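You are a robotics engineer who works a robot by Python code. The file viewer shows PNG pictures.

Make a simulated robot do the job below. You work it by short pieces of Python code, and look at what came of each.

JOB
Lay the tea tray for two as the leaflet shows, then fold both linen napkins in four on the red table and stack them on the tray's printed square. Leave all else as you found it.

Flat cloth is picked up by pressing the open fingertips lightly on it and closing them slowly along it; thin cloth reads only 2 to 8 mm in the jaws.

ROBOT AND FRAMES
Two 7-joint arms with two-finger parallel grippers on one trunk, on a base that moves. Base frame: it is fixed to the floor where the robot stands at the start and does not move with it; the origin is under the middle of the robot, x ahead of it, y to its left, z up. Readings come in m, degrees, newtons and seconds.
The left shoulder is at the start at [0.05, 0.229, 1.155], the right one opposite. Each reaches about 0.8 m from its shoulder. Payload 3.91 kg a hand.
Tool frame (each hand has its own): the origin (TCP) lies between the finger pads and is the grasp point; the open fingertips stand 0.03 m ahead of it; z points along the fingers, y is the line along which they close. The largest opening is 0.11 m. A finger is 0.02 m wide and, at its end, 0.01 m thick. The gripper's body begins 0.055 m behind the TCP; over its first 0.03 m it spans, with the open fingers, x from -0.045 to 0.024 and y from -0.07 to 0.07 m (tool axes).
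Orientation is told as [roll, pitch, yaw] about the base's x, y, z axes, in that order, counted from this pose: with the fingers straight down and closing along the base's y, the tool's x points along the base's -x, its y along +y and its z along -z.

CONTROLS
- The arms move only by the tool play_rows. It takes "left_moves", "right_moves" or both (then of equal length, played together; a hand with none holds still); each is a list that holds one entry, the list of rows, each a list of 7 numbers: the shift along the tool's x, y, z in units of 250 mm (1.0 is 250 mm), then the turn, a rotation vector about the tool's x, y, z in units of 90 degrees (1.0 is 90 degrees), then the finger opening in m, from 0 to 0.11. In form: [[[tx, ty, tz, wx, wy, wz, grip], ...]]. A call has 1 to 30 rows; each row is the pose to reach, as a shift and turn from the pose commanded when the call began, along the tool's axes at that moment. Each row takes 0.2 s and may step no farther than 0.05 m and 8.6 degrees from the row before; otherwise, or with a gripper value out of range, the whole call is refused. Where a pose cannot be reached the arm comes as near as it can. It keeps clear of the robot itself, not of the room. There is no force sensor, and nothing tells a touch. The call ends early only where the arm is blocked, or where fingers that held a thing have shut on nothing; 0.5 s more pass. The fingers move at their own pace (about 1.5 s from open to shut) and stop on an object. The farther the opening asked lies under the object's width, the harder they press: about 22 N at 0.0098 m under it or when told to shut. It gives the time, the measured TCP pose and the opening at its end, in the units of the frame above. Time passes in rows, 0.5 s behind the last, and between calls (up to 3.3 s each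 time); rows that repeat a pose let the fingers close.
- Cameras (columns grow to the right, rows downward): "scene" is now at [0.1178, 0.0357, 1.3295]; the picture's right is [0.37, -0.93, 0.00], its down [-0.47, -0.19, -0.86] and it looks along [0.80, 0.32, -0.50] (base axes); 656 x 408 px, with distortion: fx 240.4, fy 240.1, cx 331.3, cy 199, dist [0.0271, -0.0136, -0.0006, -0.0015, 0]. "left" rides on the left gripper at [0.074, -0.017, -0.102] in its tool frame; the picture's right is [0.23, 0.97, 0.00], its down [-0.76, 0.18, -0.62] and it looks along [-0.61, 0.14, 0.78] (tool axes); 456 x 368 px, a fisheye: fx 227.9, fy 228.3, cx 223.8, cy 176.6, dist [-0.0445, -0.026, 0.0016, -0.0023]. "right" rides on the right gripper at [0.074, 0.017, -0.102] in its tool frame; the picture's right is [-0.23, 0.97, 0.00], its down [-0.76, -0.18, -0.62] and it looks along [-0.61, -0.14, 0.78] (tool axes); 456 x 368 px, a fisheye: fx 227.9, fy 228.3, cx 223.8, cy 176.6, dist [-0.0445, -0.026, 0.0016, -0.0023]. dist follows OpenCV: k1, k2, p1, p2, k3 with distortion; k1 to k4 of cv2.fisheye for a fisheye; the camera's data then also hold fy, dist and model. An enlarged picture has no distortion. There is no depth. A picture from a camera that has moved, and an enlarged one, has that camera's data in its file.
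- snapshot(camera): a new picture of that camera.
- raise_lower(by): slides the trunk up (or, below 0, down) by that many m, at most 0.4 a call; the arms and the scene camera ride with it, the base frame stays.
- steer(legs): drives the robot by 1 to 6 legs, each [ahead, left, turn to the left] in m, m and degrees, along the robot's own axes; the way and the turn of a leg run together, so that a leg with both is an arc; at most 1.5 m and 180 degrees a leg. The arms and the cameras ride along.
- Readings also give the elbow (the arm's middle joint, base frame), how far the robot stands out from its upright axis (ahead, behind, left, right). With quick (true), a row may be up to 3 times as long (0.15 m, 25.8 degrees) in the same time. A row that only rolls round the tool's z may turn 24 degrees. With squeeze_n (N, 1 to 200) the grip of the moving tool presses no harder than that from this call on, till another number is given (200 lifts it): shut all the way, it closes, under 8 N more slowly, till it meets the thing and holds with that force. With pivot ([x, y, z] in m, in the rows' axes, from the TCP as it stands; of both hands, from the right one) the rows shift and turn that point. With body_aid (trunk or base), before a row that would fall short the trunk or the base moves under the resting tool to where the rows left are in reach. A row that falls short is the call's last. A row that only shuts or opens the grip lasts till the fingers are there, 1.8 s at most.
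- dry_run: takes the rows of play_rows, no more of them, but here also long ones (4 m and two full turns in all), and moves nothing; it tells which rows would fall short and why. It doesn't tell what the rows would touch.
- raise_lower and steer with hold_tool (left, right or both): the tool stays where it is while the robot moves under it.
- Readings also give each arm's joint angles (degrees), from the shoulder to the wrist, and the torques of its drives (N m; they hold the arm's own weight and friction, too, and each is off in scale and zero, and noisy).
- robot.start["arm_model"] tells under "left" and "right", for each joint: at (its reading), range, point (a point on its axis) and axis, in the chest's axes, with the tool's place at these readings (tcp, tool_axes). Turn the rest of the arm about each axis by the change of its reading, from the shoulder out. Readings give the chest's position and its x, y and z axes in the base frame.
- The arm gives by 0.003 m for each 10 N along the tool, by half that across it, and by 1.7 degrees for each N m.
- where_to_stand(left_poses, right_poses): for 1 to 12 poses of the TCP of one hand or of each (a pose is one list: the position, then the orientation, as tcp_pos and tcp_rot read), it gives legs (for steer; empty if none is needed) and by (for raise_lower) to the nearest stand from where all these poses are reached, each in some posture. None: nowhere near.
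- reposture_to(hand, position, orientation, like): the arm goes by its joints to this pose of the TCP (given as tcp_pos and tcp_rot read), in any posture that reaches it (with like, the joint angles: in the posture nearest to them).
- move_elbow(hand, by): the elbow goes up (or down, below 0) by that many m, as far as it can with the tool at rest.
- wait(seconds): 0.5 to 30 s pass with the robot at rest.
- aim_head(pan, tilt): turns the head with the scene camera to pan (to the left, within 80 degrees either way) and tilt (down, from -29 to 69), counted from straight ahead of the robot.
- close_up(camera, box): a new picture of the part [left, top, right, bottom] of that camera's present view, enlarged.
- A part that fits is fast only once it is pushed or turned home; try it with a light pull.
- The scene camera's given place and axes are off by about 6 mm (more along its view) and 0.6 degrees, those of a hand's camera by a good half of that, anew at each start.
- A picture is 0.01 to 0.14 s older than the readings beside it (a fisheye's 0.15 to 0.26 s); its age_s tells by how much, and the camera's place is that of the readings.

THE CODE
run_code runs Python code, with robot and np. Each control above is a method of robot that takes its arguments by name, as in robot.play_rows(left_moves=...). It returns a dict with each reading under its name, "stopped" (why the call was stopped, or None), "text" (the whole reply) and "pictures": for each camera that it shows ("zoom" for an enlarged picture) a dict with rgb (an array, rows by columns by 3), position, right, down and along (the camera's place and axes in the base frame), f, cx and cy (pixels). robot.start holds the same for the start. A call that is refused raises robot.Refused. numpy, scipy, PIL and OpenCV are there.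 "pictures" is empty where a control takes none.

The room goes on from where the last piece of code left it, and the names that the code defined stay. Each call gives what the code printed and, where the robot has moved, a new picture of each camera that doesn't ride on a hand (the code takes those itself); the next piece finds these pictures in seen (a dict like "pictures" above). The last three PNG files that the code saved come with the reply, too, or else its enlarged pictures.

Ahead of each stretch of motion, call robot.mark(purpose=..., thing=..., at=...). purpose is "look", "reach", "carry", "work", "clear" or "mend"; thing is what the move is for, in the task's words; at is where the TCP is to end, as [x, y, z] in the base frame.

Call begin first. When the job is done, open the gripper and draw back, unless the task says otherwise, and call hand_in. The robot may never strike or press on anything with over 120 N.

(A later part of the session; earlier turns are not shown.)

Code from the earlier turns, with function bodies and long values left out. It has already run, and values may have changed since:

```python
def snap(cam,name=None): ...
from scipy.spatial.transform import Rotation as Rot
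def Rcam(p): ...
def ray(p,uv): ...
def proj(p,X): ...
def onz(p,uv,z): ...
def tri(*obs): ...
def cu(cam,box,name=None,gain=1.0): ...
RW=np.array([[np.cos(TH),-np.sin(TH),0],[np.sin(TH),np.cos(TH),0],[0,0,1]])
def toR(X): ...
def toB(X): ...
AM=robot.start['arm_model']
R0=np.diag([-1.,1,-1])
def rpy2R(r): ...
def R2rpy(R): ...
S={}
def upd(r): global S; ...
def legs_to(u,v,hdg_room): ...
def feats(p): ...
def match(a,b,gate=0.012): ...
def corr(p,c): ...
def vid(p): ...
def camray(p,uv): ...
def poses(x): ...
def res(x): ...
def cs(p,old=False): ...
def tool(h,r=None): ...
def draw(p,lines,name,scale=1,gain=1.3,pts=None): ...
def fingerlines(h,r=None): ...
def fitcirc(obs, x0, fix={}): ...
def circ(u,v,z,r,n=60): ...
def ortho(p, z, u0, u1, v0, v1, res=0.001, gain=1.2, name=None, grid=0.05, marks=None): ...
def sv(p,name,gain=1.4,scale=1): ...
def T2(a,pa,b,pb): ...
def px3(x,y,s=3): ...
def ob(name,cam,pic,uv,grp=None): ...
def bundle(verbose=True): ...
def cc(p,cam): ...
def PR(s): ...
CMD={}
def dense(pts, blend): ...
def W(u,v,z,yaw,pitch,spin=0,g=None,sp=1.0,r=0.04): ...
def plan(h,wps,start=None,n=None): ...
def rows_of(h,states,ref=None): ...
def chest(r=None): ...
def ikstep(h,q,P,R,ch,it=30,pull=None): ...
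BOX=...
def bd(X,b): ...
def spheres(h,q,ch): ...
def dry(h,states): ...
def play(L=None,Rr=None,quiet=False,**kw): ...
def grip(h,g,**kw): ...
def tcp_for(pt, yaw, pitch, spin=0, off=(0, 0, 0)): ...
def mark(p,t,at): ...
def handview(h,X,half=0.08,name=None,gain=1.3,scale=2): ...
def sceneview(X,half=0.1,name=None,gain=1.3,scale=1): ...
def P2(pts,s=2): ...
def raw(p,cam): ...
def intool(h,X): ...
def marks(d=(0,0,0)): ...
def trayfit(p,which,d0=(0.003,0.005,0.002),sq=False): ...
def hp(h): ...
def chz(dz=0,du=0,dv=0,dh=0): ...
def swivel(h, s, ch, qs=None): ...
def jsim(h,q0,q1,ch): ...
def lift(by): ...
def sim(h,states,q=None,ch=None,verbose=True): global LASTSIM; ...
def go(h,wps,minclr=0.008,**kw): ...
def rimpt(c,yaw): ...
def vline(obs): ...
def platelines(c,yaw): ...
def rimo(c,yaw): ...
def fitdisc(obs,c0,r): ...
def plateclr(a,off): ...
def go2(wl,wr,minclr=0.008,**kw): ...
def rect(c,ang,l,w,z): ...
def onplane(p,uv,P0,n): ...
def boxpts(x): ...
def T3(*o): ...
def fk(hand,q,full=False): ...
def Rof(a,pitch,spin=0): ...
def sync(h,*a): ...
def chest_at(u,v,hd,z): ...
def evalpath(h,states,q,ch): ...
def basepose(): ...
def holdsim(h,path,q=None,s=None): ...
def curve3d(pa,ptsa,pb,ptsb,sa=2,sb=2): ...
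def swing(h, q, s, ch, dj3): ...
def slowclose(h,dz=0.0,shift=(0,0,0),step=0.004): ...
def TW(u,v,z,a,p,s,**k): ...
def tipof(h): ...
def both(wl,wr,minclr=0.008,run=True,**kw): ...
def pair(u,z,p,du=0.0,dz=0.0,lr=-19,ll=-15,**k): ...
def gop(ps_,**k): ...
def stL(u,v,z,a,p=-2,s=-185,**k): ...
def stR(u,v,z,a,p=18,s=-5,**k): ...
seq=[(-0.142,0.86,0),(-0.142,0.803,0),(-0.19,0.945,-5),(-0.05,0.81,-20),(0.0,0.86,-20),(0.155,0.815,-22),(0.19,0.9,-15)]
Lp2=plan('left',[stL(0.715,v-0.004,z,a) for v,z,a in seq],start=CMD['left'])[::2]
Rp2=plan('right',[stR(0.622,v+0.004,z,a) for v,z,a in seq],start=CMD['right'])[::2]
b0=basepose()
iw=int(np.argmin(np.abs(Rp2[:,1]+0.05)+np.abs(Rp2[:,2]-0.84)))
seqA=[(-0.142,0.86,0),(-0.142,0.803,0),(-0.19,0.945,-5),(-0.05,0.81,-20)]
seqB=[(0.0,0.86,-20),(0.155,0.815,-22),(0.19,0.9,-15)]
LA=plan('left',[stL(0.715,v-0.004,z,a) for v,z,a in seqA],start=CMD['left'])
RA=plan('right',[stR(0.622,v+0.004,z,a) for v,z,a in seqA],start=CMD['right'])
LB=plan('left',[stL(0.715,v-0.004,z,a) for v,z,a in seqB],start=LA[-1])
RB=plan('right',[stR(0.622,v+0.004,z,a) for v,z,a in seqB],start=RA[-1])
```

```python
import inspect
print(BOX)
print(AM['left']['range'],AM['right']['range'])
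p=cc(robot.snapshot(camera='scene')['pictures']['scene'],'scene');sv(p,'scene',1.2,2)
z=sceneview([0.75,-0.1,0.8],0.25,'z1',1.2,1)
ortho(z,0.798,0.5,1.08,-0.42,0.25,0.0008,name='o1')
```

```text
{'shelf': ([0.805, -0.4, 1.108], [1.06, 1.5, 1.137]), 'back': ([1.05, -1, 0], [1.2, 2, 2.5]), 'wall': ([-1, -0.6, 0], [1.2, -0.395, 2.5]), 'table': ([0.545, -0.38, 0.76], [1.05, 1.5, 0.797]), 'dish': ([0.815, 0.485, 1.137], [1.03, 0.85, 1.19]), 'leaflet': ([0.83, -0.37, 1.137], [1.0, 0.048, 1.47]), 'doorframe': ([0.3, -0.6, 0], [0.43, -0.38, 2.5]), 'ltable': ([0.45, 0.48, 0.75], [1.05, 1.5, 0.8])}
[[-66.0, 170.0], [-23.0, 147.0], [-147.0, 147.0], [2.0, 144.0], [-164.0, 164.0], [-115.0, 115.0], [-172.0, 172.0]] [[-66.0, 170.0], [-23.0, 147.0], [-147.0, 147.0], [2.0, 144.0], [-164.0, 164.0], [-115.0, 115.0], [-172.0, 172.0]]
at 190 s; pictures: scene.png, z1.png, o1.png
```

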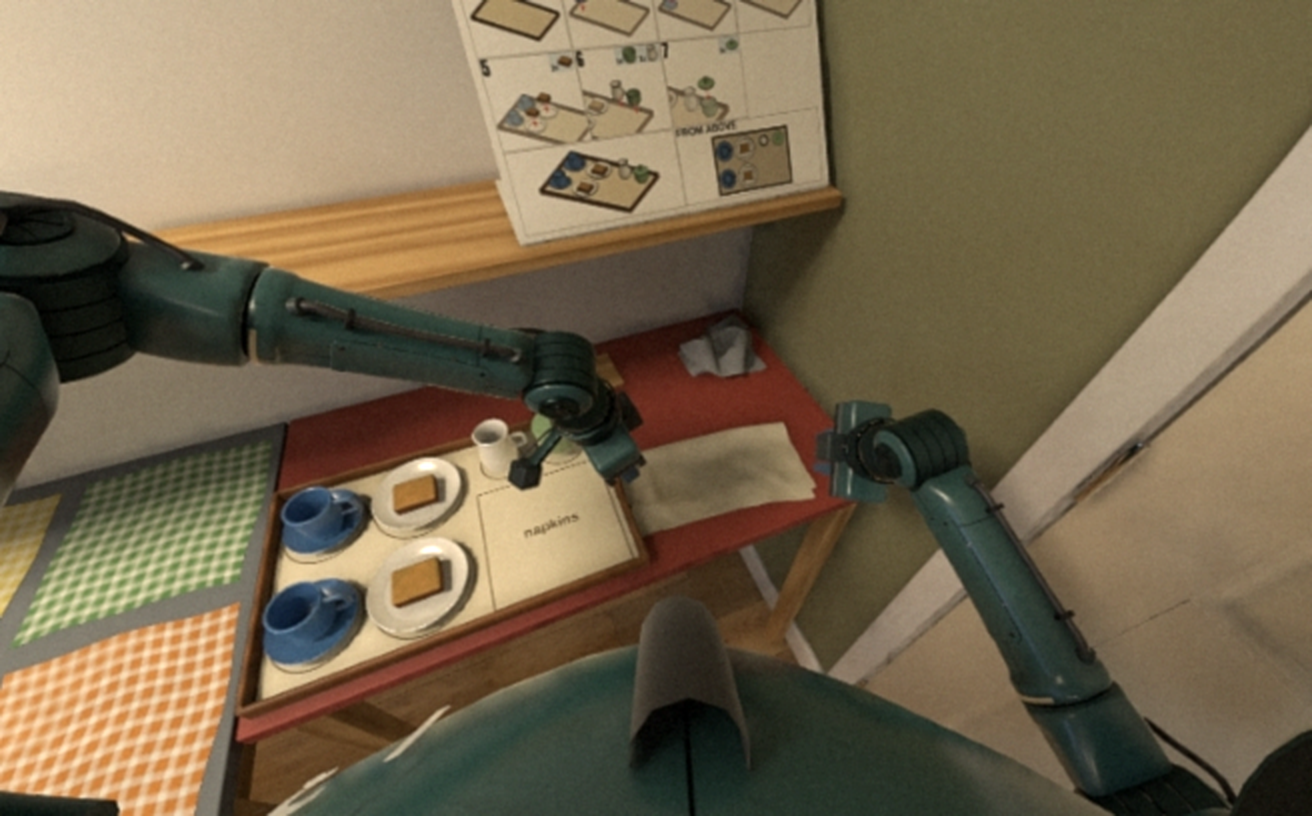

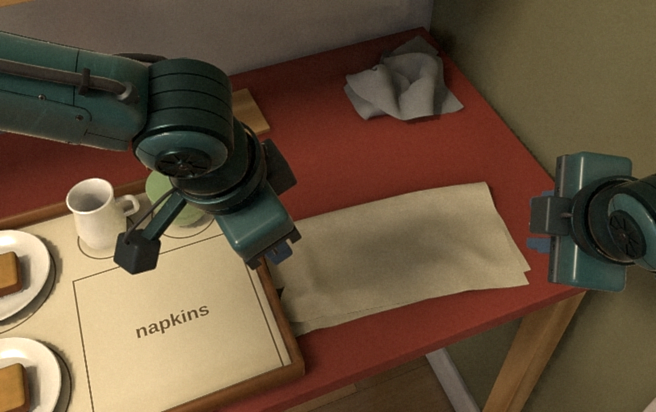

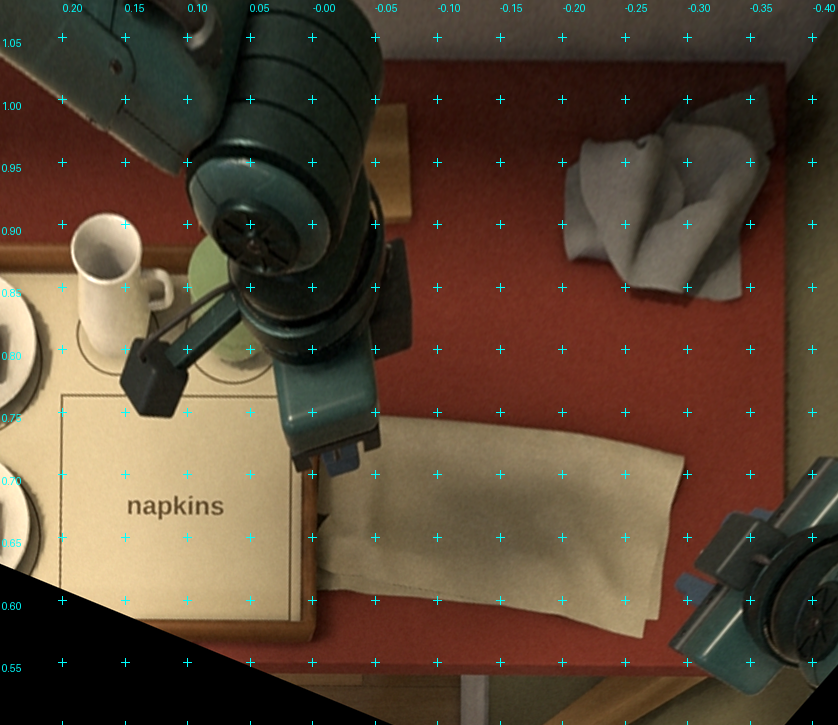

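```python
print(basepose(),CMD,S['left_joint angles'],S['right_joint angles'])
def seqL(uL=0.715,vL_=-0.146):
    return [stL(uL,vL_,0.87,0,g=0.045),stL(uL,vL_,0.802,0,r=0),stL(uL-0.002,vL_-0.02,0.89,0),stL(uL-0.004,vL_-0.04,0.945,0),stL(uL,vL_+0.03,0.90,-10),stL(uL,-0.058,0.81,-20)]
def seqR(uR=0.622,vR_=-0.138):
    return [stR(uR,vR_,0.87,0,g=0.045),stR(uR,vR_,0.798,0,r=0),stR(uR-0.002,vR_-0.02,0.89,0),stR(uR-0.004,vR_-0.04,0.945,0),stR(uR,vR_+0.03,0.90,-10),stR(uR,-0.05,0.81,-20)]
for F in [(0.22,0.08,-22,1.245),(0.22,0.08,-22,1.278),(0.24,0.07,-22,1.278),(0.24,0.06,-22,1.278),(0.23,0.06,-26,1.278),(0.25,0.06,-22,1.278),(0.24,0.07,-22,1.25)]:
    b0=basepose();path=[b0+(np.array(F)-b0)*t for t in np.linspace(0,1,8)[1:]]
    print('F',F)
    for h,sq in(('left',seqL()),('right',seqR())):
        q=holdsim(h,path);a=plan(h,sq);e=evalpath(h,a,q,chest_at(*F));print('   ',h,e[:5],e[5].round(0))
print(S['text'])
```

```text
[  0.1917   0.1257 -21.8819   1.2762] {'left': array([  0.645 ,   0.0078,   0.9585, -15.    ,  10.    , -80.    ,
         0.031 ]), 'right': array([ 0.568 , -0.2578,  0.9143, -8.    , 35.    , 65.    ,  0.03  ])} [92.9, 25.6, -119.1, 102.4, 70.5, -49.7, 26.6] [8.0, 20.5, -15.9, 108.0, 14.9, -74.0, -62.5]
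F (0.22, 0.08, -22, 1.245)
left q [  98.   34. -120.  116.   68.  -53.   31.] elbow [0.658 0.323 1.272] clr 0.641 mg 27 e 0.0000
    left (np.float64(0.0), 11, 2, np.float64(0.011), np.float64(0.291)) [  77.   23. -115.   76.   93.  -40. -111.]
right q [  4.  19. -19. 120.  10. -82. -58.] elbow [ 0.184 -0.254  0.952] clr 0.065 mg 24 e 0.0000
    right (np.float64(0.0), 1, 2, np.float64(0.053), np.float64(0.064)) [  6. -22. -35.  84. -38. -89.  20.]
F (0.22, 0.08, -22, 1.278)
left q [  94.   33. -122.  114.   63.  -51.   33.] elbow [0.66  0.316 1.285] clr 0.635 mg 25 e 0.0000
    left (np.float64(0.001), -5, 4, np.float64(0.011), np.float64(0.25)) [  74.   21. -116.   71.   95.  -37. -115.]
right q [  2.  19. -19. 116.   8. -76. -59.] elbow [ 0.172 -0.247  0.983] clr 0.072 mg 28 e 0.0000
    right (np.float64(0.0), 0, 2, np.float64(0.053), np.float64(0.057)) [  5. -23. -33.  79. -40. -83.  21.]
F (0.24, 0.07, -22, 1.278)
left q [  94.   34. -122.  118.   59.  -52.   37.] elbow [0.679 0.312 1.284] clr 0.631 mg 25 e 0.0000
    left (np.float64(0.0), 13, 2, np.float64(0.011), np.float64(0.294)) [  76.   22. -120.   77.   91.  -34. -108.]
right q [ -2.  19. -19. 120.   7. -76. -58.] elbow [ 0.173 -0.253  0.983] clr 0.066 mg 24 e 0.0000
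    right (np.float64(0.0), 0, 2, np.float64(0.053), np.float64(0.044)) [  0. -23. -34.  82. -42. -83.  21.]
F (0.24, 0.06, -22, 1.278)
left q [  94.   36. -123.  120.   59.  -52.   37.] elbow [0.677 0.312 1.285] clr 0.631 mg 24 e 0.0000
    left (np.float64(0.0), 16, 2, np.float64(0.011), np.float64(0.305)) [  77.   24. -121.   79.   91.  -33. -108.]
right q [ -2.  18. -21. 120.   5. -77. -57.] elbow [ 0.174 -0.258  0.981] clr 0.061 mg 24 e 0.0000
    right (np.float64(0.0), 0, 2, np.float64(0.053), np.float64(0.043)) [  1. -23. -36.  81. -42. -84.  23.]
F (0.23, 0.06, -26, 1.278)
left q [  95.   42. -124.  122.   57.  -52.   37.] elbow [0.678 0.311 1.286] clr 0.630 mg 22 e 0.0000
    left (np.float64(0.0), 19, 3, np.float64(0.011), np.float64(0.325)) [  78.   29. -122.   81.   91.  -32. -107.]
right q [  3.  15. -25. 115.   5. -77. -59.] elbow [ 0.174 -0.249  0.978] clr 0.070 mg 29 e 0.0000
    right (np.float64(0.0), 0, 2, np.float64(0.053), np.float64(0.055)) [  6. -23. -41.  75. -38. -84.  26.]
F (0.25, 0.06, -22, 1.278)
left q [  94.   36. -123.  121.   57.  -53.   39.] elbow [0.687 0.31  1.283] clr 0.629 mg 23 e 0.0000
    left (np.float64(0.0), 17, 2, np.float64(0.011), np.float64(0.305)) [  77.   24. -122.   81.   89.  -32. -104.]
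right q [ -4.  19. -20. 122.   5. -77. -57.] elbow [ 0.173 -0.258  0.982] clr 0.061 mg 22 e 0.0000
    right (np.float64(0.0), 0, 2, np.float64(0.053), np.float64(0.036)) [ -2. -23. -36.  83. -43. -83.  22.]
F (0.24, 0.07, -22, 1.25)
left q [  97.   35. -121.  121.   64.  -54.   36.] elbow [0.677 0.318 1.273] clr 0.637 mg 23 e 0.0000
    left (np.float64(0.0), 16, 2, np.float64(0.011), np.float64(0.31)) [  79.   24. -118.   82.   90.  -37. -105.]
right q [  0.  19. -19. 123.   8. -82. -57.] elbow [ 0.183 -0.259  0.956] clr 0.060 mg 21 e 0.0000
    right (np.float64(0.0), 1, 2, np.float64(0.053), np.float64(0.05)) [  2. -22. -37.  87. -40. -89.  20.]
t: 189.9
left_tcp_pos: [0.5983, 0.2402, 0.9595]
left_tcp_rot: [7.7, -16.5, -61.2]
left_gripper_width: 0.0312
left_joint angles: [92.9, 25.6, -119.1, 102.4, 70.5, -49.7, 26.6]
left_joint torques: [13.02, -0.63, 5.93, -0.17, -0.14, 0.25, -0.04]
left_elbow: [0.4751, 0.529, 1.281]
right_tcp_pos: [0.6221, -0.0349, 0.915]
right_tcp_rot: [-35.0, -8.2, 86.1]
right_gripper_width: 0.0297
right_joint angles: [8.0, 20.5, -15.9, 108.0, 14.9, -74.0, -62.5]
right_joint torques: [5.6, 1.46, 2.18, 7.89, -0.09, 0.42, 0.04]
right_elbow: [0.2388, -0.1471, 0.989]
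left joints allow a turn about the tool's z of: [210.0, -200.0]
right joints allow a turn about the tool's z of: [60.0, -200.0]
trunk travel left (down, up): [-0.498, 0.005]
robot x, y, heading: [0.1307, 0.1855, -0.8]
stands out: [0.53, 0.3, 0.41, 0.4]
chest position: [0.1333, 0.1865, 1.2762]
chest axes: [[0.9999, -0.0119, 0.0], [0.0119, 0.9999, 0.0], [0.0, 0.0, 1.0]]
head pan, tilt: [0.0, 47.0]
at 190 s; pictures: none, as the robot has not moved
```

```python
def trace(h,a,q,ch,every=3):
    for i,s in enumerate(a):
        q,e=ikstep(h,q,*PR(s),ch)
        if i%every==0 or i==len(a)-1:
            el=spheres(h,q,ch)[0][1];elc=ch[1].T@(toB(el)-ch[0]);print(i,s[:6].round(2),q.round(0),'elb',el.round(3),'chest',elc.round(3),'%.4f'%e)
    return q
F=(0.24,0.07,-22,1.278);b0=basepose();path=[b0+(np.array(F)-b0)*t for t in np.linspace(0,1,8)[1:]]
q=holdsim('right',path);a=plan('right',seqR());trace('right',a,q,chest_at(*F))
dry('right',a)
print(np.array(AM['right']['point']),np.array(AM['right']['axis']),AM['right']['at'])
```

```text
right q [ -2.  19. -19. 120.   7. -76. -58.] elbow [ 0.173 -0.253  0.983] clr 0.066 mg 24 e 0.0000
0 [ 0.57 -0.25  0.91 -7.78 34.53 63.07] [ -2.  18. -19. 120.   7. -77. -56.] elb [ 0.176 -0.248  0.981] chest [ 0.06  -0.319 -0.297] 0.0001
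3 [ 0.58 -0.22  0.91 -5.58 29.85 43.81] [ -0.   7. -18. 117.   2. -84. -44.] elb [ 0.205 -0.197  0.97 ] chest [ 0.068 -0.261 -0.308] 0.0000
6 [ 0.6  -0.18  0.9  -2.96 24.28 20.86] [  2.  -6. -17. 112.  -5. -90. -28.] elb [ 0.239 -0.138  0.971] chest [ 0.077 -0.193 -0.307] 0.0000
9 [ 0.61 -0.14  0.89 -0.36 18.77 -1.84] [  3. -17. -14. 105. -13. -92. -10.] elb [ 0.268 -0.085  0.984] chest [ 0.084 -0.133 -0.294] 0.0000
12 [ 0.61 -0.15  0.89  0.   18.   -5.  ] [  4. -17. -12. 104. -13. -93.  -9.] elb [ 0.272 -0.086  0.985] chest [ 0.088 -0.132 -0.293] 0.0000
15 [ 0.61 -0.12  0.93 -8.35 18.   -5.  ] [  4. -21. -23. 107. -26. -98.  -1.] elb [ 0.279 -0.068  0.992] chest [ 0.088 -0.113 -0.286] 0.0001
18 [  0.61  -0.05   0.85 -18.99  18.    -5.  ] [ -0. -23. -33.  85. -41. -84.  19.] elb [ 0.264 -0.047  0.996] chest [ 0.067 -0.1   -0.282] 0.0000
19 [  0.61  -0.04   0.84 -20.    18.    -5.  ] [  0. -23. -34.  82. -42. -83.  21.] elb [ 0.267 -0.047  0.996] chest [ 0.069 -0.099 -0.282] 0.0000
right hand would fall short: row 18, 19, 20 (row 18: the arm would meet the robot's body; short by 0.031 m and 3.0 degrees; the last pose is in reach with the trunk moved by -0.3 m; with body_aid the robot looks for a place from which the rows are in reach)
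[[ 0.05   -0.1646  0.    ]
 [ 0.05   -0.229   0.    ]
 [ 0.0869 -0.2229  0.0852]
 [ 0.1813 -0.1913  0.279 ]
 [ 0.2372 -0.1352  0.3368]
 [ 0.3552  0.0067  0.4238]
 [ 0.3552  0.007   0.3688]] [[ 0.     -1.      0.    ]
 [ 0.9177  0.     -0.3972]
 [ 0.3964  0.0652  0.9158]
 [-0.8155  0.4832  0.3186]
 [ 0.5785  0.6955  0.4261]
 [ 0.77   -0.638  -0.0041]
 [-0.0006  0.0057 -1.    ]] [156.6, -3.74, -118.96, 48.33, 159.64, -114.99, 50.91]
at 190 s; pictures: scene
```

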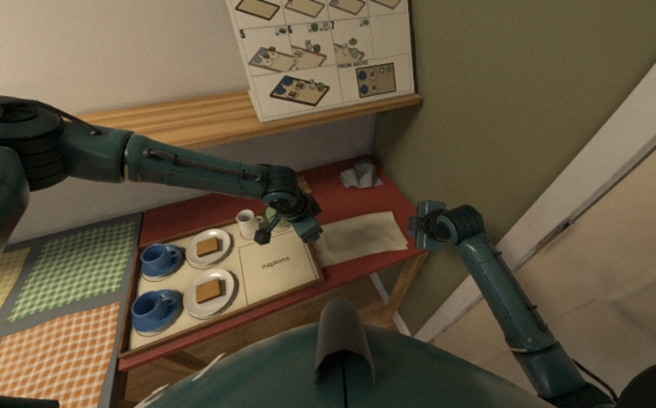

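```python
def nullfam(h,q,s,ch,step=8,n=14):
    out=[];q0=ikstep(h,q,*PR(s),ch)[0];out.append(q0)
    for sg in(1,-1):
        qq=q0.copy();prev=None
        for k in range(n):
            for _ in range(4):
                p,r,pts,ax=fk(h,qq,True);J=np.r_[np.cross(ax,p-pts).T,ax.T];nv=np.linalg.svd(J)[2][-1]
                if prev is None: nv=nv*sg*np.sign(nv[2])
                elif nv@prev<0: nv=-nv
                prev=nv;qq,e=ikstep(h,qq+nv*step/4/np.abs(nv).max(),*PR(s),ch)
            if e>1e-3: break
            out.append(qq.copy())
    return out
def st(w,g=0.045): return np.r_[w['s'],g]
def fullL(uL=0.715,vL_=-0.146): return seqL(uL,vL_)[1:]+[stL(uL,0.0,0.87,-20),stL(uL,0.10,0.88,-20),stL(uL,0.17,0.815,-22)]
def fullR(uR=0.622,vR_=-0.138): return seqR(uR,vR_)[1:]+[stR(uR,0.0,0.87,-20),stR(uR,0.10,0.88,-20),stR(uR,0.17,0.815,-22)]
sL0=st(seqL()[0]);sR0=st(seqR()[0]);aL=plan('left',fullL(),start=sL0)[::2];aR=plan('right',fullR(),start=sR0)[::2]
qL0=np.array([77,23,-115,76,93,-40,-111.]);qR0=np.array([3,-17,-14,105,-13,-92,-10.])
import time;t0=time.time();res=[]
for u_ in(0.22,0.27):
  for v_ in(0.03,0.07,0.11):
    for hd in(-15,-5,5):
      for z_ in(1.2,1.27):
        ch=chest_at(u_,v_,hd,z_)
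        ql,e=ikstep('left',qL0,*PR(sL0),ch,it=60);eL=evalpath('left',aL,ql,ch)
        if eL[0]>0.001 or eL[1]<2: continue
        best=None
        for q in nullfam('right',qR0,sR0,ch,step=12,n=7):
            e=evalpath('right',aR,q,ch);sc=min(e[1]/100,e[3]-0.01,e[4]-0.09,0.05)-e[0]*10
            if best is None or sc>best[0]: best=(sc,e[:5],q.round(0))
        print((u_,v_,hd,z_),'L',[float(x) for x in eL[:5]],'R %.3f'%best[0],[float(x) for x in best[1]],best[2])
print(time.time()-t0)
```

```text
(0.22, 0.03, -15, 1.2) L [0.0, 15.0, 2.0, 0.024, 0.312] R -1.583 [0.156, 0.0, 2.0, 0.152, 0.067] [   9.  -23.  -15.  113.  -21. -107.   -4.]
(0.22, 0.03, -15, 1.27) L [0.0, 8.0, 2.0, 0.023, 0.275] R -1.720 [0.172, 0.0, 2.0, 0.013, 0.16] [ 18.  11. -40. 106.  12. -96.  33.]
(0.22, 0.07, -15, 1.2) L [0.0, 3.0, 2.0, 0.024, 0.265] R -0.910 [0.09, 0.0, 2.0, -0.0, 0.191] [  22.   12.  -32.  114.   17. -108.   29.]
(0.27, 0.03, -15, 1.2) L [0.0, 18.0, 2.0, 0.023, 0.324] R -1.355 [0.129, 0.0, 2.0, -0.055, 0.182] [  15.    8.  -36.  123.    9. -113.   31.]
(0.27, 0.03, -15, 1.27) L [0.0, 14.0, 2.0, 0.023, 0.301] R -1.375 [0.133, 0.0, 2.0, -0.035, 0.13] [ 18.  21. -49. 116.  17. -96.  44.]
(0.27, 0.03, -5, 1.2) L [0.0, 2.0, 2.0, 0.024, 0.27] R -0.771 [0.071, 0.0, 2.0, 0.163, 0.029] [  -3.  -19.  -11.  131.  -21. -111.   -4.]
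(0.27, 0.07, -15, 1.2) L [0.0, 9.0, 2.0, 0.024, 0.294] R -0.725 [0.067, 0.0, 2.0, 0.163, 0.035] [   2.  -18.  -11.  124.  -17. -111.   -9.]
(0.27, 0.07, -15, 1.27) L [0.0, 4.0, 2.0, 0.023, 0.259] R -0.788 [0.076, 0.0, 2.0, -0.018, 0.118] [ 16.  26. -44. 117.  21. -94.  41.]
3.952878713607788
at 190 s; pictures: none, as the robot has not moved
```

```python
aL=plan('left',seqL()[1:],start=sL0);aR=plan('right',seqR()[1:],start=sR0)
for u_ in(0.19,0.22,0.25):
  for v_ in(0.04,0.07,0.10):
    for hd in(-30,-22,-14):
      for z_ in(1.278,):
        ch=chest_at(u_,v_,hd,z_)
        ql,e=ikstep('left',qL0,*PR(sL0),ch,it=60);eL=evalpath('left',aL,ql,ch)
        if eL[0]>0.001 or eL[1]<6: continue
        best=None
        for q in nullfam('right',qR0,sR0,ch,step=6,n=10):
            e=evalpath('right',aR,q,ch);sc=min(e[1]/200,e[3]-0.0,e[4]-0.09,0.08)-e[0]*10
            if best is None or sc>best[0]: best=(sc,e[:5],q.round(0),e[5].round(0))
        print((u_,v_,hd,z_),'L',[float(x) for x in eL[:4]],'R %.3f'%best[0],[float(x) for x in best[1]],best[2],best[3])
```

```text
(0.19, 0.04, -30, 1.278) L [0.0, 30.0, 3.0, 0.011] R 0.013 [0.0, 4.0, 2.0, 0.013, 0.171] [ 36.   2. -58.  84.  23. -86.  34.] [ 36. -19. -76.  56.   4. -86.  52.]
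(0.19, 0.04, -22, 1.278) L [0.0, 9.0, 4.0, 0.011] R 0.040 [0.0, 8.0, 2.0, 0.051, 0.156] [ 24.   1. -41.  92.  11. -92.  25.] [ 26. -15. -59.  65. -11. -90.  45.]
(0.19, 0.07, -30, 1.278) L [0.0, 19.0, 4.0, 0.011] R 0.035 [0.0, 7.0, 2.0, 0.054, 0.168] [ 32.   1. -49.  84.  19. -88.  25.] [ 32. -16. -67.  61.  -4. -86.  45.]
(0.22, 0.04, -30, 1.278) L [0.0, 27.0, 3.0, 0.011] R 0.030 [0.0, 7.0, 2.0, 0.03, 0.155] [ 28.   2. -52.  92.  17. -90.  30.] [ 28. -16. -71.  66.  -5. -90.  49.]
(0.22, 0.04, -22, 1.278) L [0.0, 19.0, 2.0, 0.011] R 0.045 [0.0, 9.0, 6.0, 0.048, 0.15] [ 19.   4. -41.  99.  10. -94.  26.] [ 22. -12. -60.  73. -13. -93.  46.]
(0.22, 0.07, -30, 1.278) L [0.0, 26.0, 2.0, 0.011] R 0.050 [0.0, 10.0, 2.0, 0.066, 0.155] [ 25.   2. -45.  92.  14. -91.  22.] [ 25. -13. -65.  70.  -9. -90.  43.]
(0.22, 0.07, -22, 1.278) L [0.0, 8.0, 4.0, 0.011] R 0.050 [0.0, 10.0, 6.0, 0.062, 0.165] [ 19.   7. -38. 100.  12. -94.  23.] [ 21.  -8. -58.  77. -13. -93.  43.]
(0.22, 0.1, -30, 1.278) L [0.0, 17.0, 4.0, 0.011] R 0.070 [0.0, 14.0, 2.0, 0.079, 0.171] [ 26.   5. -43.  92.  17. -90.  20.] [ 25.  -9. -63.  73.  -8. -90.  40.]
(0.25, 0.04, -30, 1.278) L [0.0, 24.0, 3.0, 0.011] R 0.038 [0.0, 10.0, 2.0, 0.038, 0.145] [ 22.   4. -50.  99.  13. -93.  28.] [ 22. -13. -70.  74. -10. -94.  47.]
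(0.25, 0.04, -22, 1.278) L [0.0, 21.0, 2.0, 0.011] R 0.035 [0.0, 7.0, 6.0, 0.052, 0.141] [ 14.   5. -40. 106.   7. -96.  25.] [ 16.  -9. -60.  81. -17. -96.  45.]
(0.25, 0.04, -14, 1.278) L [0.0, 8.0, 2.0, 0.011] R 0.025 [0.0, 5.0, 6.0, 0.075, 0.129] [  5.   4. -28. 112.   1. -98.  20.] [  9.  -8. -50.  87. -25. -96.  41.]
(0.25, 0.07, -30, 1.278) L [0.0, 25.0, 3.0, 0.011] R 0.050 [0.0, 10.0, 6.0, 0.072, 0.147] [ 20.   4. -43.  99.  12. -94.  21.] [ 20. -10. -64.  78. -13. -93.  42.]
(0.25, 0.07, -22, 1.278) L [0.0, 14.0, 2.0, 0.011] R 0.040 [0.0, 8.0, 6.0, 0.066, 0.157] [ 14.   8. -36. 106.  10. -95.  22.] [ 16.  -6. -58.  84. -16. -95.  42.]
(0.25, 0.1, -30, 1.278) L [0.0, 21.0, 2.0, 0.011] R 0.055 [0.0, 11.0, 6.0, 0.084, 0.164] [ 20.   7. -41.  99.  15. -93.  19.] [ 20.  -7. -62.  81. -12. -92.  39.]
at 190 s; pictures: none, as the robot has not moved
```

```python
F=(0.225,0.10,-30,1.2762);chF=chest_at(*F);b0=basepose();path=[b0+(np.array(F)-b0)*t for t in np.linspace(0,1,8)[1:]]
qr=holdsim('right',path)
ql=np.array(S['left_joint angles']);p_,r_=fk('left',ql);P=chF[0]+chF[1]@p_;R=chF[1]@r_
e=Rot.from_matrix(RW.T@R@R0.T).as_euler('YXZ',degrees=True);sl=np.r_[toR(P),e[1],-e[0],e[2],0.031];print('left rides to',sl.round(3))
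def armgap(ql,qr,ch):
    A=spheres('left',ql,ch);B=spheres('right',qr,ch)
    return min((round(float(np.linalg.norm(x-y)-r1-r2),3),n1,n2) for n1,x,r1 in A for n2,y,r2 in B)
print(armgap(ql,qr,chF))
a=plan('left',[stL(0.715,-0.146,0.865,0,g=0.045)],start=sl);ql2=sim('left',a,q=ql,ch=chF)
qq=ql
for s in a: qq=ikstep('left',qq,*PR(s),chF)[0];print(armgap(qq,qr,chF),end=' ')
print()
sR0=st(stR(0.622,-0.138,0.865,0))
def topL(): return [stL(0.715,-0.146,0.802,0,r=0),stL(0.713,-0.16,0.88,0,2),stL(0.711,-0.186,0.94,0,6),stL(0.715,-0.116,0.90,-10,3),stL(0.72,-0.058,0.81,-20)]
def topR(): return [stR(0.622,-0.138,0.798,0,r=0),stR(0.620,-0.152,0.876,0,20),stR(0.618,-0.178,0.936,0,23),stR(0.622,-0.108,0.896,-10,21),stR(0.627,-0.05,0.806,-20)]
aL=plan('left',topL(),start=a[-1],n=22);aR=plan('right',topR(),start=sR0,n=22)
sim('left',aL,q=ql2,ch=chF)
for q in nullfam('right',qR0,sR0,chF,step=6,n=10):
    e=evalpath('right',aR,q,chF);print(q.round(0),[float(x) for x in e[:5]],armgap(ql2,q,chF))
```

```text
right q [  9.  16. -24. 109.  11. -75. -63.] elbow [ 0.172 -0.222  0.982] clr 0.095 mg 35 e 0.0000
left rides to [  0.657  -0.081   0.96  -16.38    7.906 -88.262   0.031]
(0.115, 'body', 'flange')
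left n 15 err 0.0000 margin 25 q [  80.    2. -115.   48.  101.  -65. -109.] elbow [0.642 0.114 1.212] {('wrist', 'shelf'): (0.025, 14)}
(0.115, 'body', 'flange') (0.116, 'body', 'body') (0.116, 'body', 'body') (0.118, 'body', 'body') (0.12, 'body', 'body') (0.117, 'body', 'body') (0.115, 'body', 'body') (0.107, 'housing', 'body') (0.1, 'housing', 'body') (0.094, 'housing', 'body') (0.089, 'housing', 'body') (0.085, 'housing', 'body') (0.083, 'housing', 'body') (0.082, 'housing', 'body') (0.082, 'housing', 'body') 
left n 22 err 0.0001 margin 20 q [  76.   29. -118.   77.   91.  -34. -106.] elbow [0.683 0.253 1.198] {('wrist', 'shelf'): (0.027, 0), ('cam', 'shelf'): (0.013, 11)}
[ 11. -20. -15.  93. -12. -91. -10.] [0.0, 0.0, 2.0, 0.154, 0.061] (0.037, 'body', 'body')
[ 10. -23. -13.  93. -15. -91. -13.] [0.0, 0.0, 2.0, 0.154, 0.061] (0.037, 'body', 'body')
[ 10. -23. -13.  93. -15. -91. -13.] [0.0, 0.0, 2.0, 0.154, 0.061] (0.037, 'body', 'body')
[ 10. -23. -13.  93. -15. -91. -13.] [0.0, 0.0, 2.0, 0.154, 0.061] (0.037, 'body', 'body')
[ 10. -23. -13.  93. -15. -91. -13.] [0.0, 0.0, 2.0, 0.154, 0.061] (0.037, 'body', 'body')
[ 10. -23. -13.  93. -15. -91. -13.] [0.0, 0.0, 2.0, 0.154, 0.061] (0.037, 'body', 'body')
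[ 10. -23. -13.  93. -15. -91. -13.] [0.0, 0.0, 2.0, 0.154, 0.061] (0.037, 'body', 'body')
[ 10. -23. -13.  93. -15. -91. -13.] [0.0, 0.0, 2.0, 0.154, 0.061] (0.037, 'body', 'body')
[ 10. -23. -13.  93. -15. -91. -13.] [0.0, 0.0, 2.0, 0.154, 0.061] (0.037, 'body', 'body')
[ 10. -23. -13.  93. -15. -91. -13.] [0.0, 0.0, 2.0, 0.154, 0.061] (0.037, 'body', 'body')
[ 10. -23. -13.  93. -15. -91. -13.] [0.0, 0.0, 2.0, 0.154, 0.061] (0.037, 'body', 'body')
[ 13. -15. -20.  93.  -6. -92.  -4.] [0.0, 1.0, 2.0, 0.154, 0.075] (0.037, 'body', 'body')
[ 15.  -9. -26.  93.  -1. -93.   2.] [0.0, 5.0, 2.0, 0.154, 0.099] (0.037, 'body', 'body')
[ 18.  -4. -31.  93.   5. -92.   8.] [0.0, 8.0, 2.0, 0.138, 0.122] (0.037, 'body', 'body')
[ 21.   1. -37.  93.  11. -92.  14.] [0.0, 11.0, 2.0, 0.107, 0.144] (0.037, 'body', 'body')
[ 25.   5. -43.  93.  17. -90.  20.] [0.0, 13.0, 2.0, 0.077, 0.166] (0.037, 'body', 'body')
[ 29.   9. -49.  93.  22. -88.  25.] [0.0, 15.0, 2.0, 0.049, 0.186] (0.037, 'body', 'body')
[ 33.  13. -55.  93.  27. -86.  30.] [0.0, 16.0, 2.0, 0.025, 0.204] (0.037, 'body', 'body')
[ 38.  15. -61.  93.  31. -83.  35.] [0.0, 17.0, 2.0, 0.004, 0.219] (0.037, 'body', 'body')
[ 42.  17. -67.  93.  35. -81.  39.] [0.0, 18.0, 2.0, -0.015, 0.233] (0.037, 'body', 'body')
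[ 47.  19. -73.  93.  39. -78.  43.] [0.0, 18.0, 2.0, -0.03, 0.245] (0.037, 'body', 'body')
at 190 s; pictures: none, as the robot has not moved
```

```python
mark('reach','beige linen napkin',[0.715,-0.146,0.895])
r=upd(robot.steer(legs=legs_to(*F[:3]),hold_tool='right'))
for h in('left','right'): sync(h)
print(basepose(),CMD)
go('left',[stL(0.715,-0.146,0.865,0,g=0.045)])
def rpy_of(s):
    P,R=PR(s);return [float(x) for x in P],[float(x) for x in Rot.from_matrix(R@R0.T).as_euler('xyz',degrees=True)]
print(rpy_of(CMD['right']),S['right_tcp_pos'],S['right_tcp_rot'])
qT=ikstep('right',[25,5,-43,93,17,-90,20],*PR(sR0),chest())[0];print(qT.round(0))
jsim('right',S['right_joint angles'],qT,chest())
print([armgap(S['left_joint angles'],np.array(S['right_joint angles'])*(1-t)+qT*t,chest()) for t in np.linspace(0,1,6)])
```

```text
[  0.2268   0.1007 -29.5319   1.2761] {'left': array([  0.66  ,  -0.0768,   0.959 , -16.2657,   7.8894, -87.8741,
         0.031 ]), 'right': array([ 0.569 , -0.2544,  0.9148, -7.8477, 35.1502, 65.1236,  0.03  ])}
left n 15 err 0.0000 margin 24 q [  79.    1. -115.   48.  101.  -65. -109.] elbow [0.641 0.114 1.211] {('wrist', 'shelf'): (0.026, 14)}
left tcp [ 0.7159 -0.1463  0.8949] err [-0.0002 -0.0003 -0.0001] 0.3 w 0.0445 elb [0.641 0.115 1.208] [78.8, 1.1, -113.4, 47.4, 100.2, -65.7, -109.5]
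([0.6225, -0.0314, 0.9148], [-35.1, -8.099999999999993, 86.39999999999999]) [0.6228, -0.0318, 0.9145] [-35.1, -8.1, 86.3]
[ 25.   6. -43.  94.  17. -90.  20.]
    [ 0.57 -0.25  0.91] [ 0.57 -0.14 -0.81] [ 0.17 -0.22  0.98]
    [ 0.58 -0.23  0.91] [ 0.53 -0.09 -0.85] [ 0.19 -0.22  0.98]
    [ 0.59 -0.2   0.9 ] [ 0.48 -0.05 -0.88] [ 0.21 -0.22  0.99]
    [ 0.6  -0.18  0.9 ] [ 0.42 -0.02 -0.91] [ 0.23 -0.22  0.99]
    [ 0.61 -0.16  0.89] [ 0.37 -0.   -0.93] [ 0.25 -0.21  0.99]
    [ 0.61 -0.14  0.89] [ 0.31 -0.   -0.95] [ 0.27 -0.21  1.  ]
dev 0.006 {('tcp', 'table'): (0.027, np.float64(1.0))}
[(0.081, 'housing', 'body'), (0.064, 'housing', 'body'), (0.051, 'housing', 'body'), (0.043, 'body', 'body'), (0.037, 'body', 'body'), (0.038, 'body', 'body')]
at 195 s; pictures: scene
```

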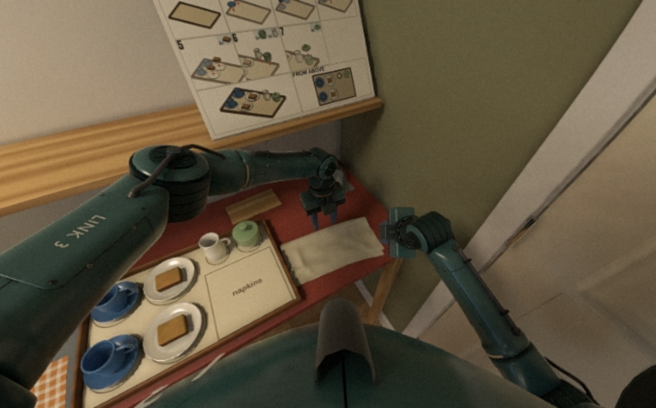

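```python
z=sceneview([0.67,-0.14,0.8],0.14,'z1',1.2,1)
ortho(z,0.799,0.53,0.80,-0.34,0.06,0.0005,name='o1',marks=[(0.715,-0.146),(0.622,-0.138)])
pl=hp('left');ortho(pl,0.803,0.53,0.80,-0.34,0.06,0.0005,name='o2',marks=[(0.715,-0.146),(0.622,-0.138)])
pr=hp('right');ortho(pr,0.798,0.53,0.80,-0.34,0.06,0.0005,name='o3',marks=[(0.715,-0.146),(0.622,-0.138)])
```

```text
at 195 s; pictures: o1.png, o2.png, o3.png
```

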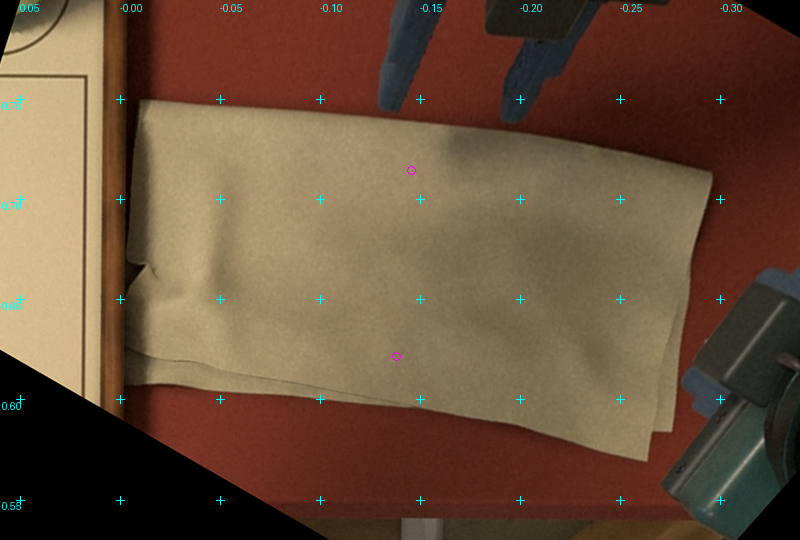

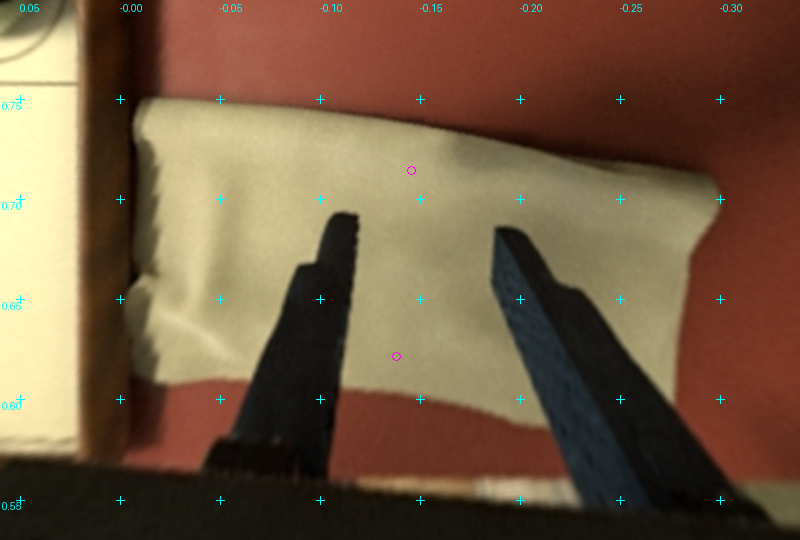

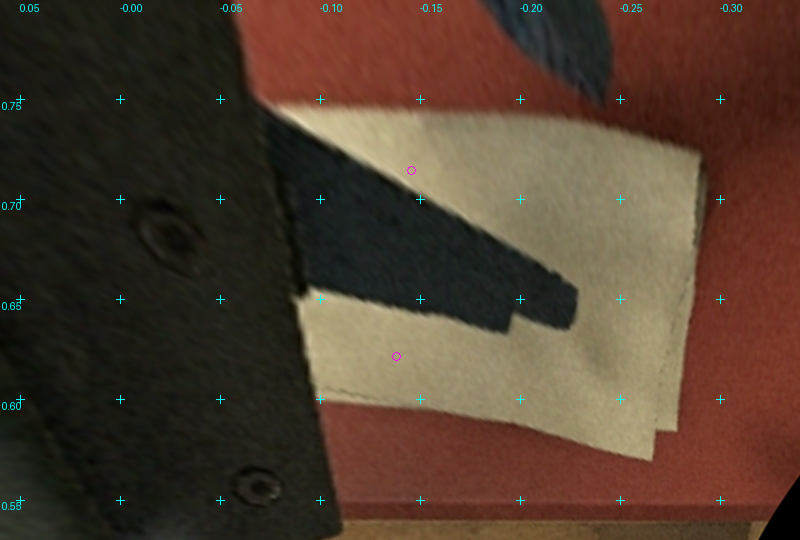

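```python
mark('reach','beige linen napkin',[0.613,-0.137,0.83])
pos,ori=rpy_of(sR0)
r=upd(robot.reposture_to(hand='right',position=pos,orientation=ori,like=[float(x) for x in qT]))
sync('right');print(CMD['right'],S['right_joint angles'],toR(S['right_elbow']))
both([stL(0.713,-0.149,0.815,0,g=0.045)],[stR(0.624,-0.137,0.813,0,g=0.045)])
print(tipof('left'),tipof('right'))
z=sceneview([0.67,-0.14,0.8],0.09,'z1',1.3,2)
handview('left',[0.713,-0.149,0.805],0.07,'hl');handview('right',[0.622,-0.137,0.80],0.07,'hr')
```

```text
[ 0.6124 -0.138   0.8934 -0.1929 17.8522 -4.9505  0.03  ] [24.4, 5.9, -42.4, 94.1, 16.5, -90.7, 20.0] [ 0.2716 -0.2094  0.9999]
left n 4 err 0.0001 margin 19 q [  72.   -4. -114.   36.  100.  -63. -115.] elbow [0.616 0.097 1.172] {('wrist', 'shelf'): (0.028, 0)}
right n 4 err 0.0001 margin 26 q [ 22.   6. -44.  86.  15. -81.  19.] elbow [ 0.264 -0.203  0.995] {}
right path (np.float64(0.0), 26, 6, np.float64(0.098), np.float64(0.229))
sep [0.093 0.092 0.09  0.09 ]
left tcp [ 0.715  -0.1488  0.845 ] err [0.0009 0.0002 0.    ] 0.2 w 0.0445 elb [0.615 0.097 1.17 ] [71.4, -4.1, -112.6, 35.0, 98.7, -63.6, -115.1]
right tcp [ 0.6149 -0.1369  0.8418] err [0.0002 0.0001 0.0003] 0.4 w 0.0457 elb [ 0.264 -0.202  0.995] [22.2, 5.5, -43.3, 86.3, 15.2, -81.4, 18.7]
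[ 0.7138 -0.1488  0.815 ] [ 0.6242 -0.1368  0.8133]
at 199 s; pictures: scene, z1.png, hl.png, hr.png
```

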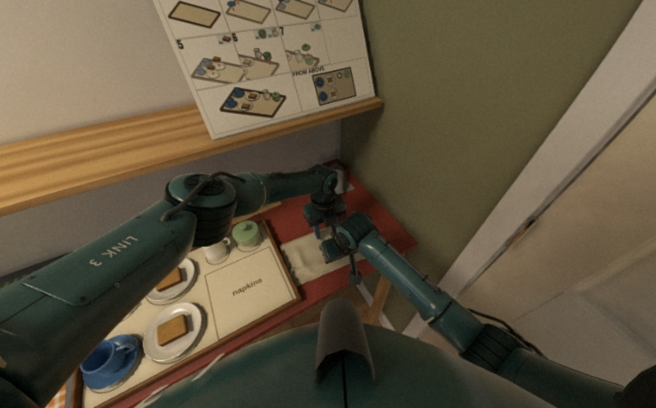

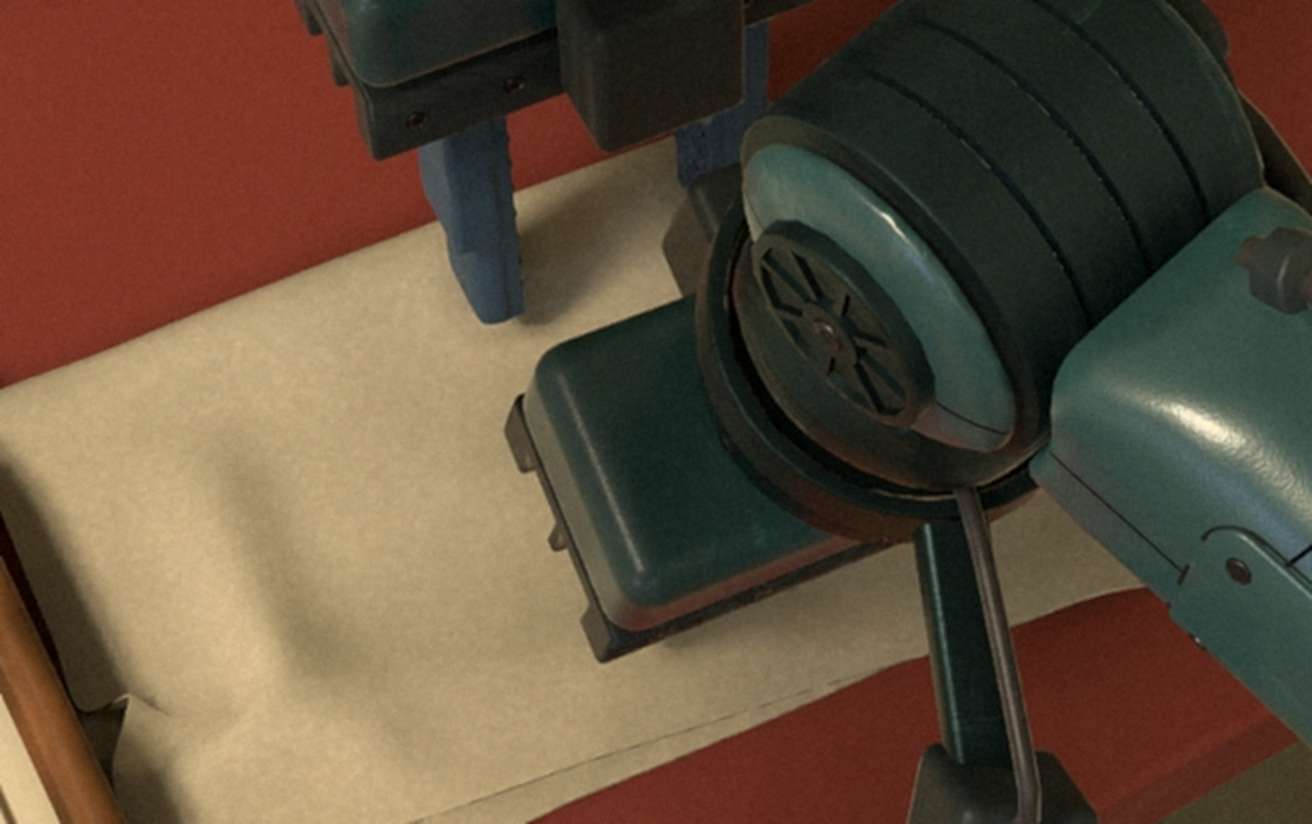

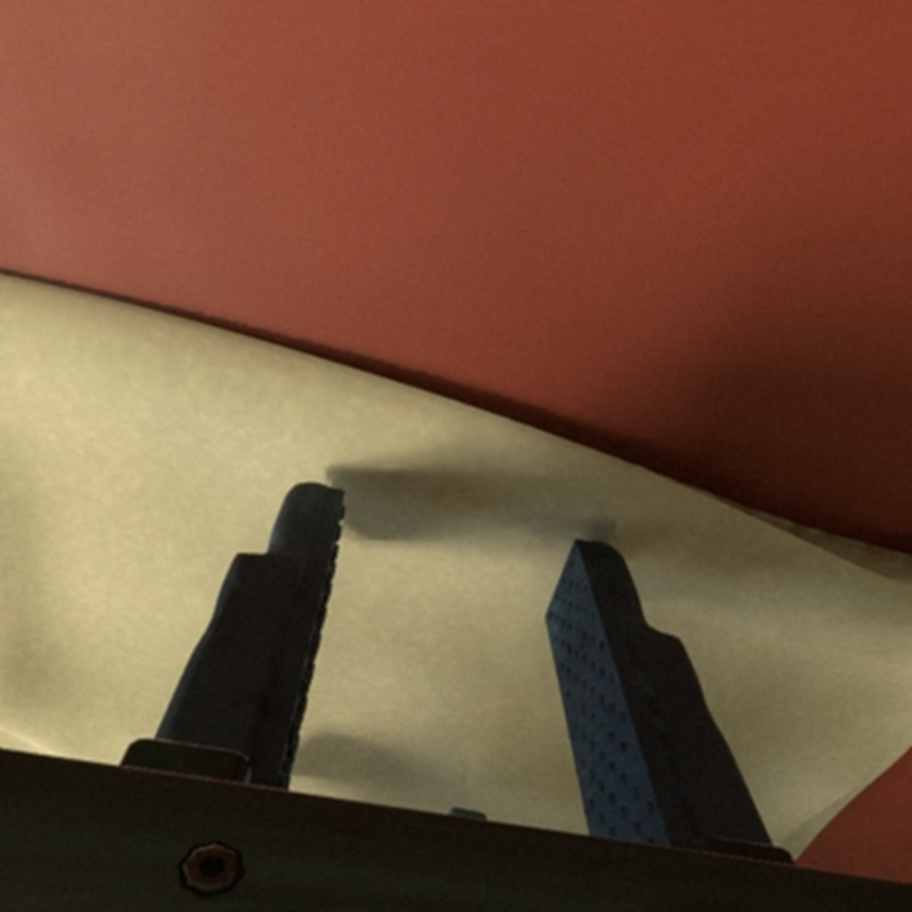

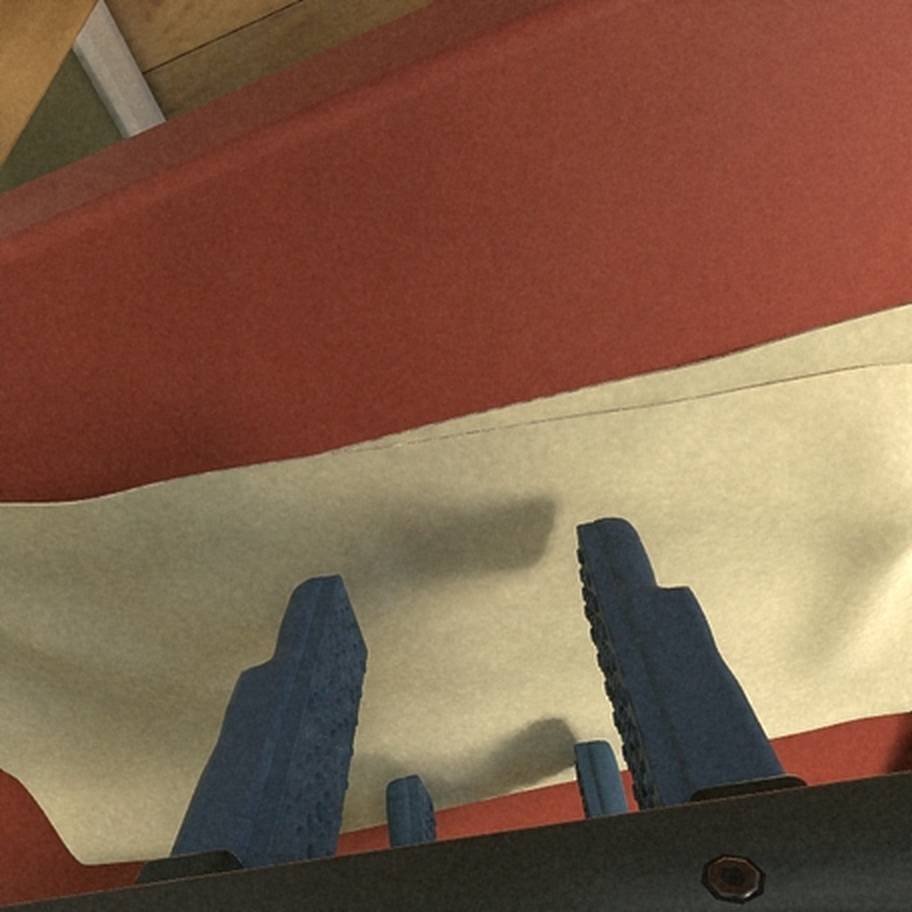

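```python
def force(h,t0,t1):
    ch=chest();p,r,pts,ax=fk(h,S[h+'_joint angles'],True);p=p+r@[0,0,0.03];J=np.cross(ax,p-pts)
    f=np.linalg.lstsq(J,np.array(t1)-np.array(t0),rcond=None)[0];return -(RW.T@ch[1]@f)
T0={h:S[h+'_joint torques'] for h in('left','right')}
both([stL(0.713,-0.149,0.802,0,sp=0.3)],[stR(0.624,-0.137,0.800,0,sp=0.3)])
for h in T0: print(h,tipof(h),T0[h],S[h+'_joint torques'],force(h,T0[h],S[h+'_joint torques']).round(1))
handview('left',[0.713,-0.149,0.805],0.05,'hl');handview('right',[0.622,-0.137,0.80],0.05,'hr')
```

```text
left n 2 err 0.0001 margin 17 q [  69.   -6. -113.   31.   99.  -63. -117.] elbow [0.607 0.092 1.161] {}
right n 2 err 0.0001 margin 28 q [ 22.   5. -44.  84.  15. -79.  18.] elbow [ 0.262 -0.2    0.994] {}
right path (np.float64(0.0), 28, 2, np.float64(0.107), np.float64(0.226))
sep [0.09 0.09]
left tcp [ 0.7142 -0.1492  0.8334] err [ 0.0001 -0.0002  0.0014] 0.2 w 0.0445 elb [0.605 0.091 1.16 ] [69.2, -6.0, -112.1, 30.3, 98.5, -63.2, -117.6]
right tcp [ 0.6154 -0.1371  0.8314] err [ 0.0006 -0.0001  0.0029] 0.3 w 0.0457 elb [ 0.264 -0.2    0.994] [22.0, 5.2, -43.5, 84.3, 14.7, -79.2, 18.4]
left [ 0.713  -0.1491  0.8034] [15.54, -2.51, 3.32, -0.9, 0.06, -0.06, -0.05] [14.61, -2.81, 2.36, -0.76, -0.02, 0.1, -0.03] [-0.2  0.6  2.7]
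right [ 0.6247 -0.137   0.8029] [6.95, -2.27, 1.86, 8.24, -0.03, 0.25, 0.07] [5.35, -1.69, 0.94, 6.01, -0.02, 0.17, 0.09] [-3.3 -0.3  7.5]
at 200 s; pictures: scene, hl.png, hr.png
```

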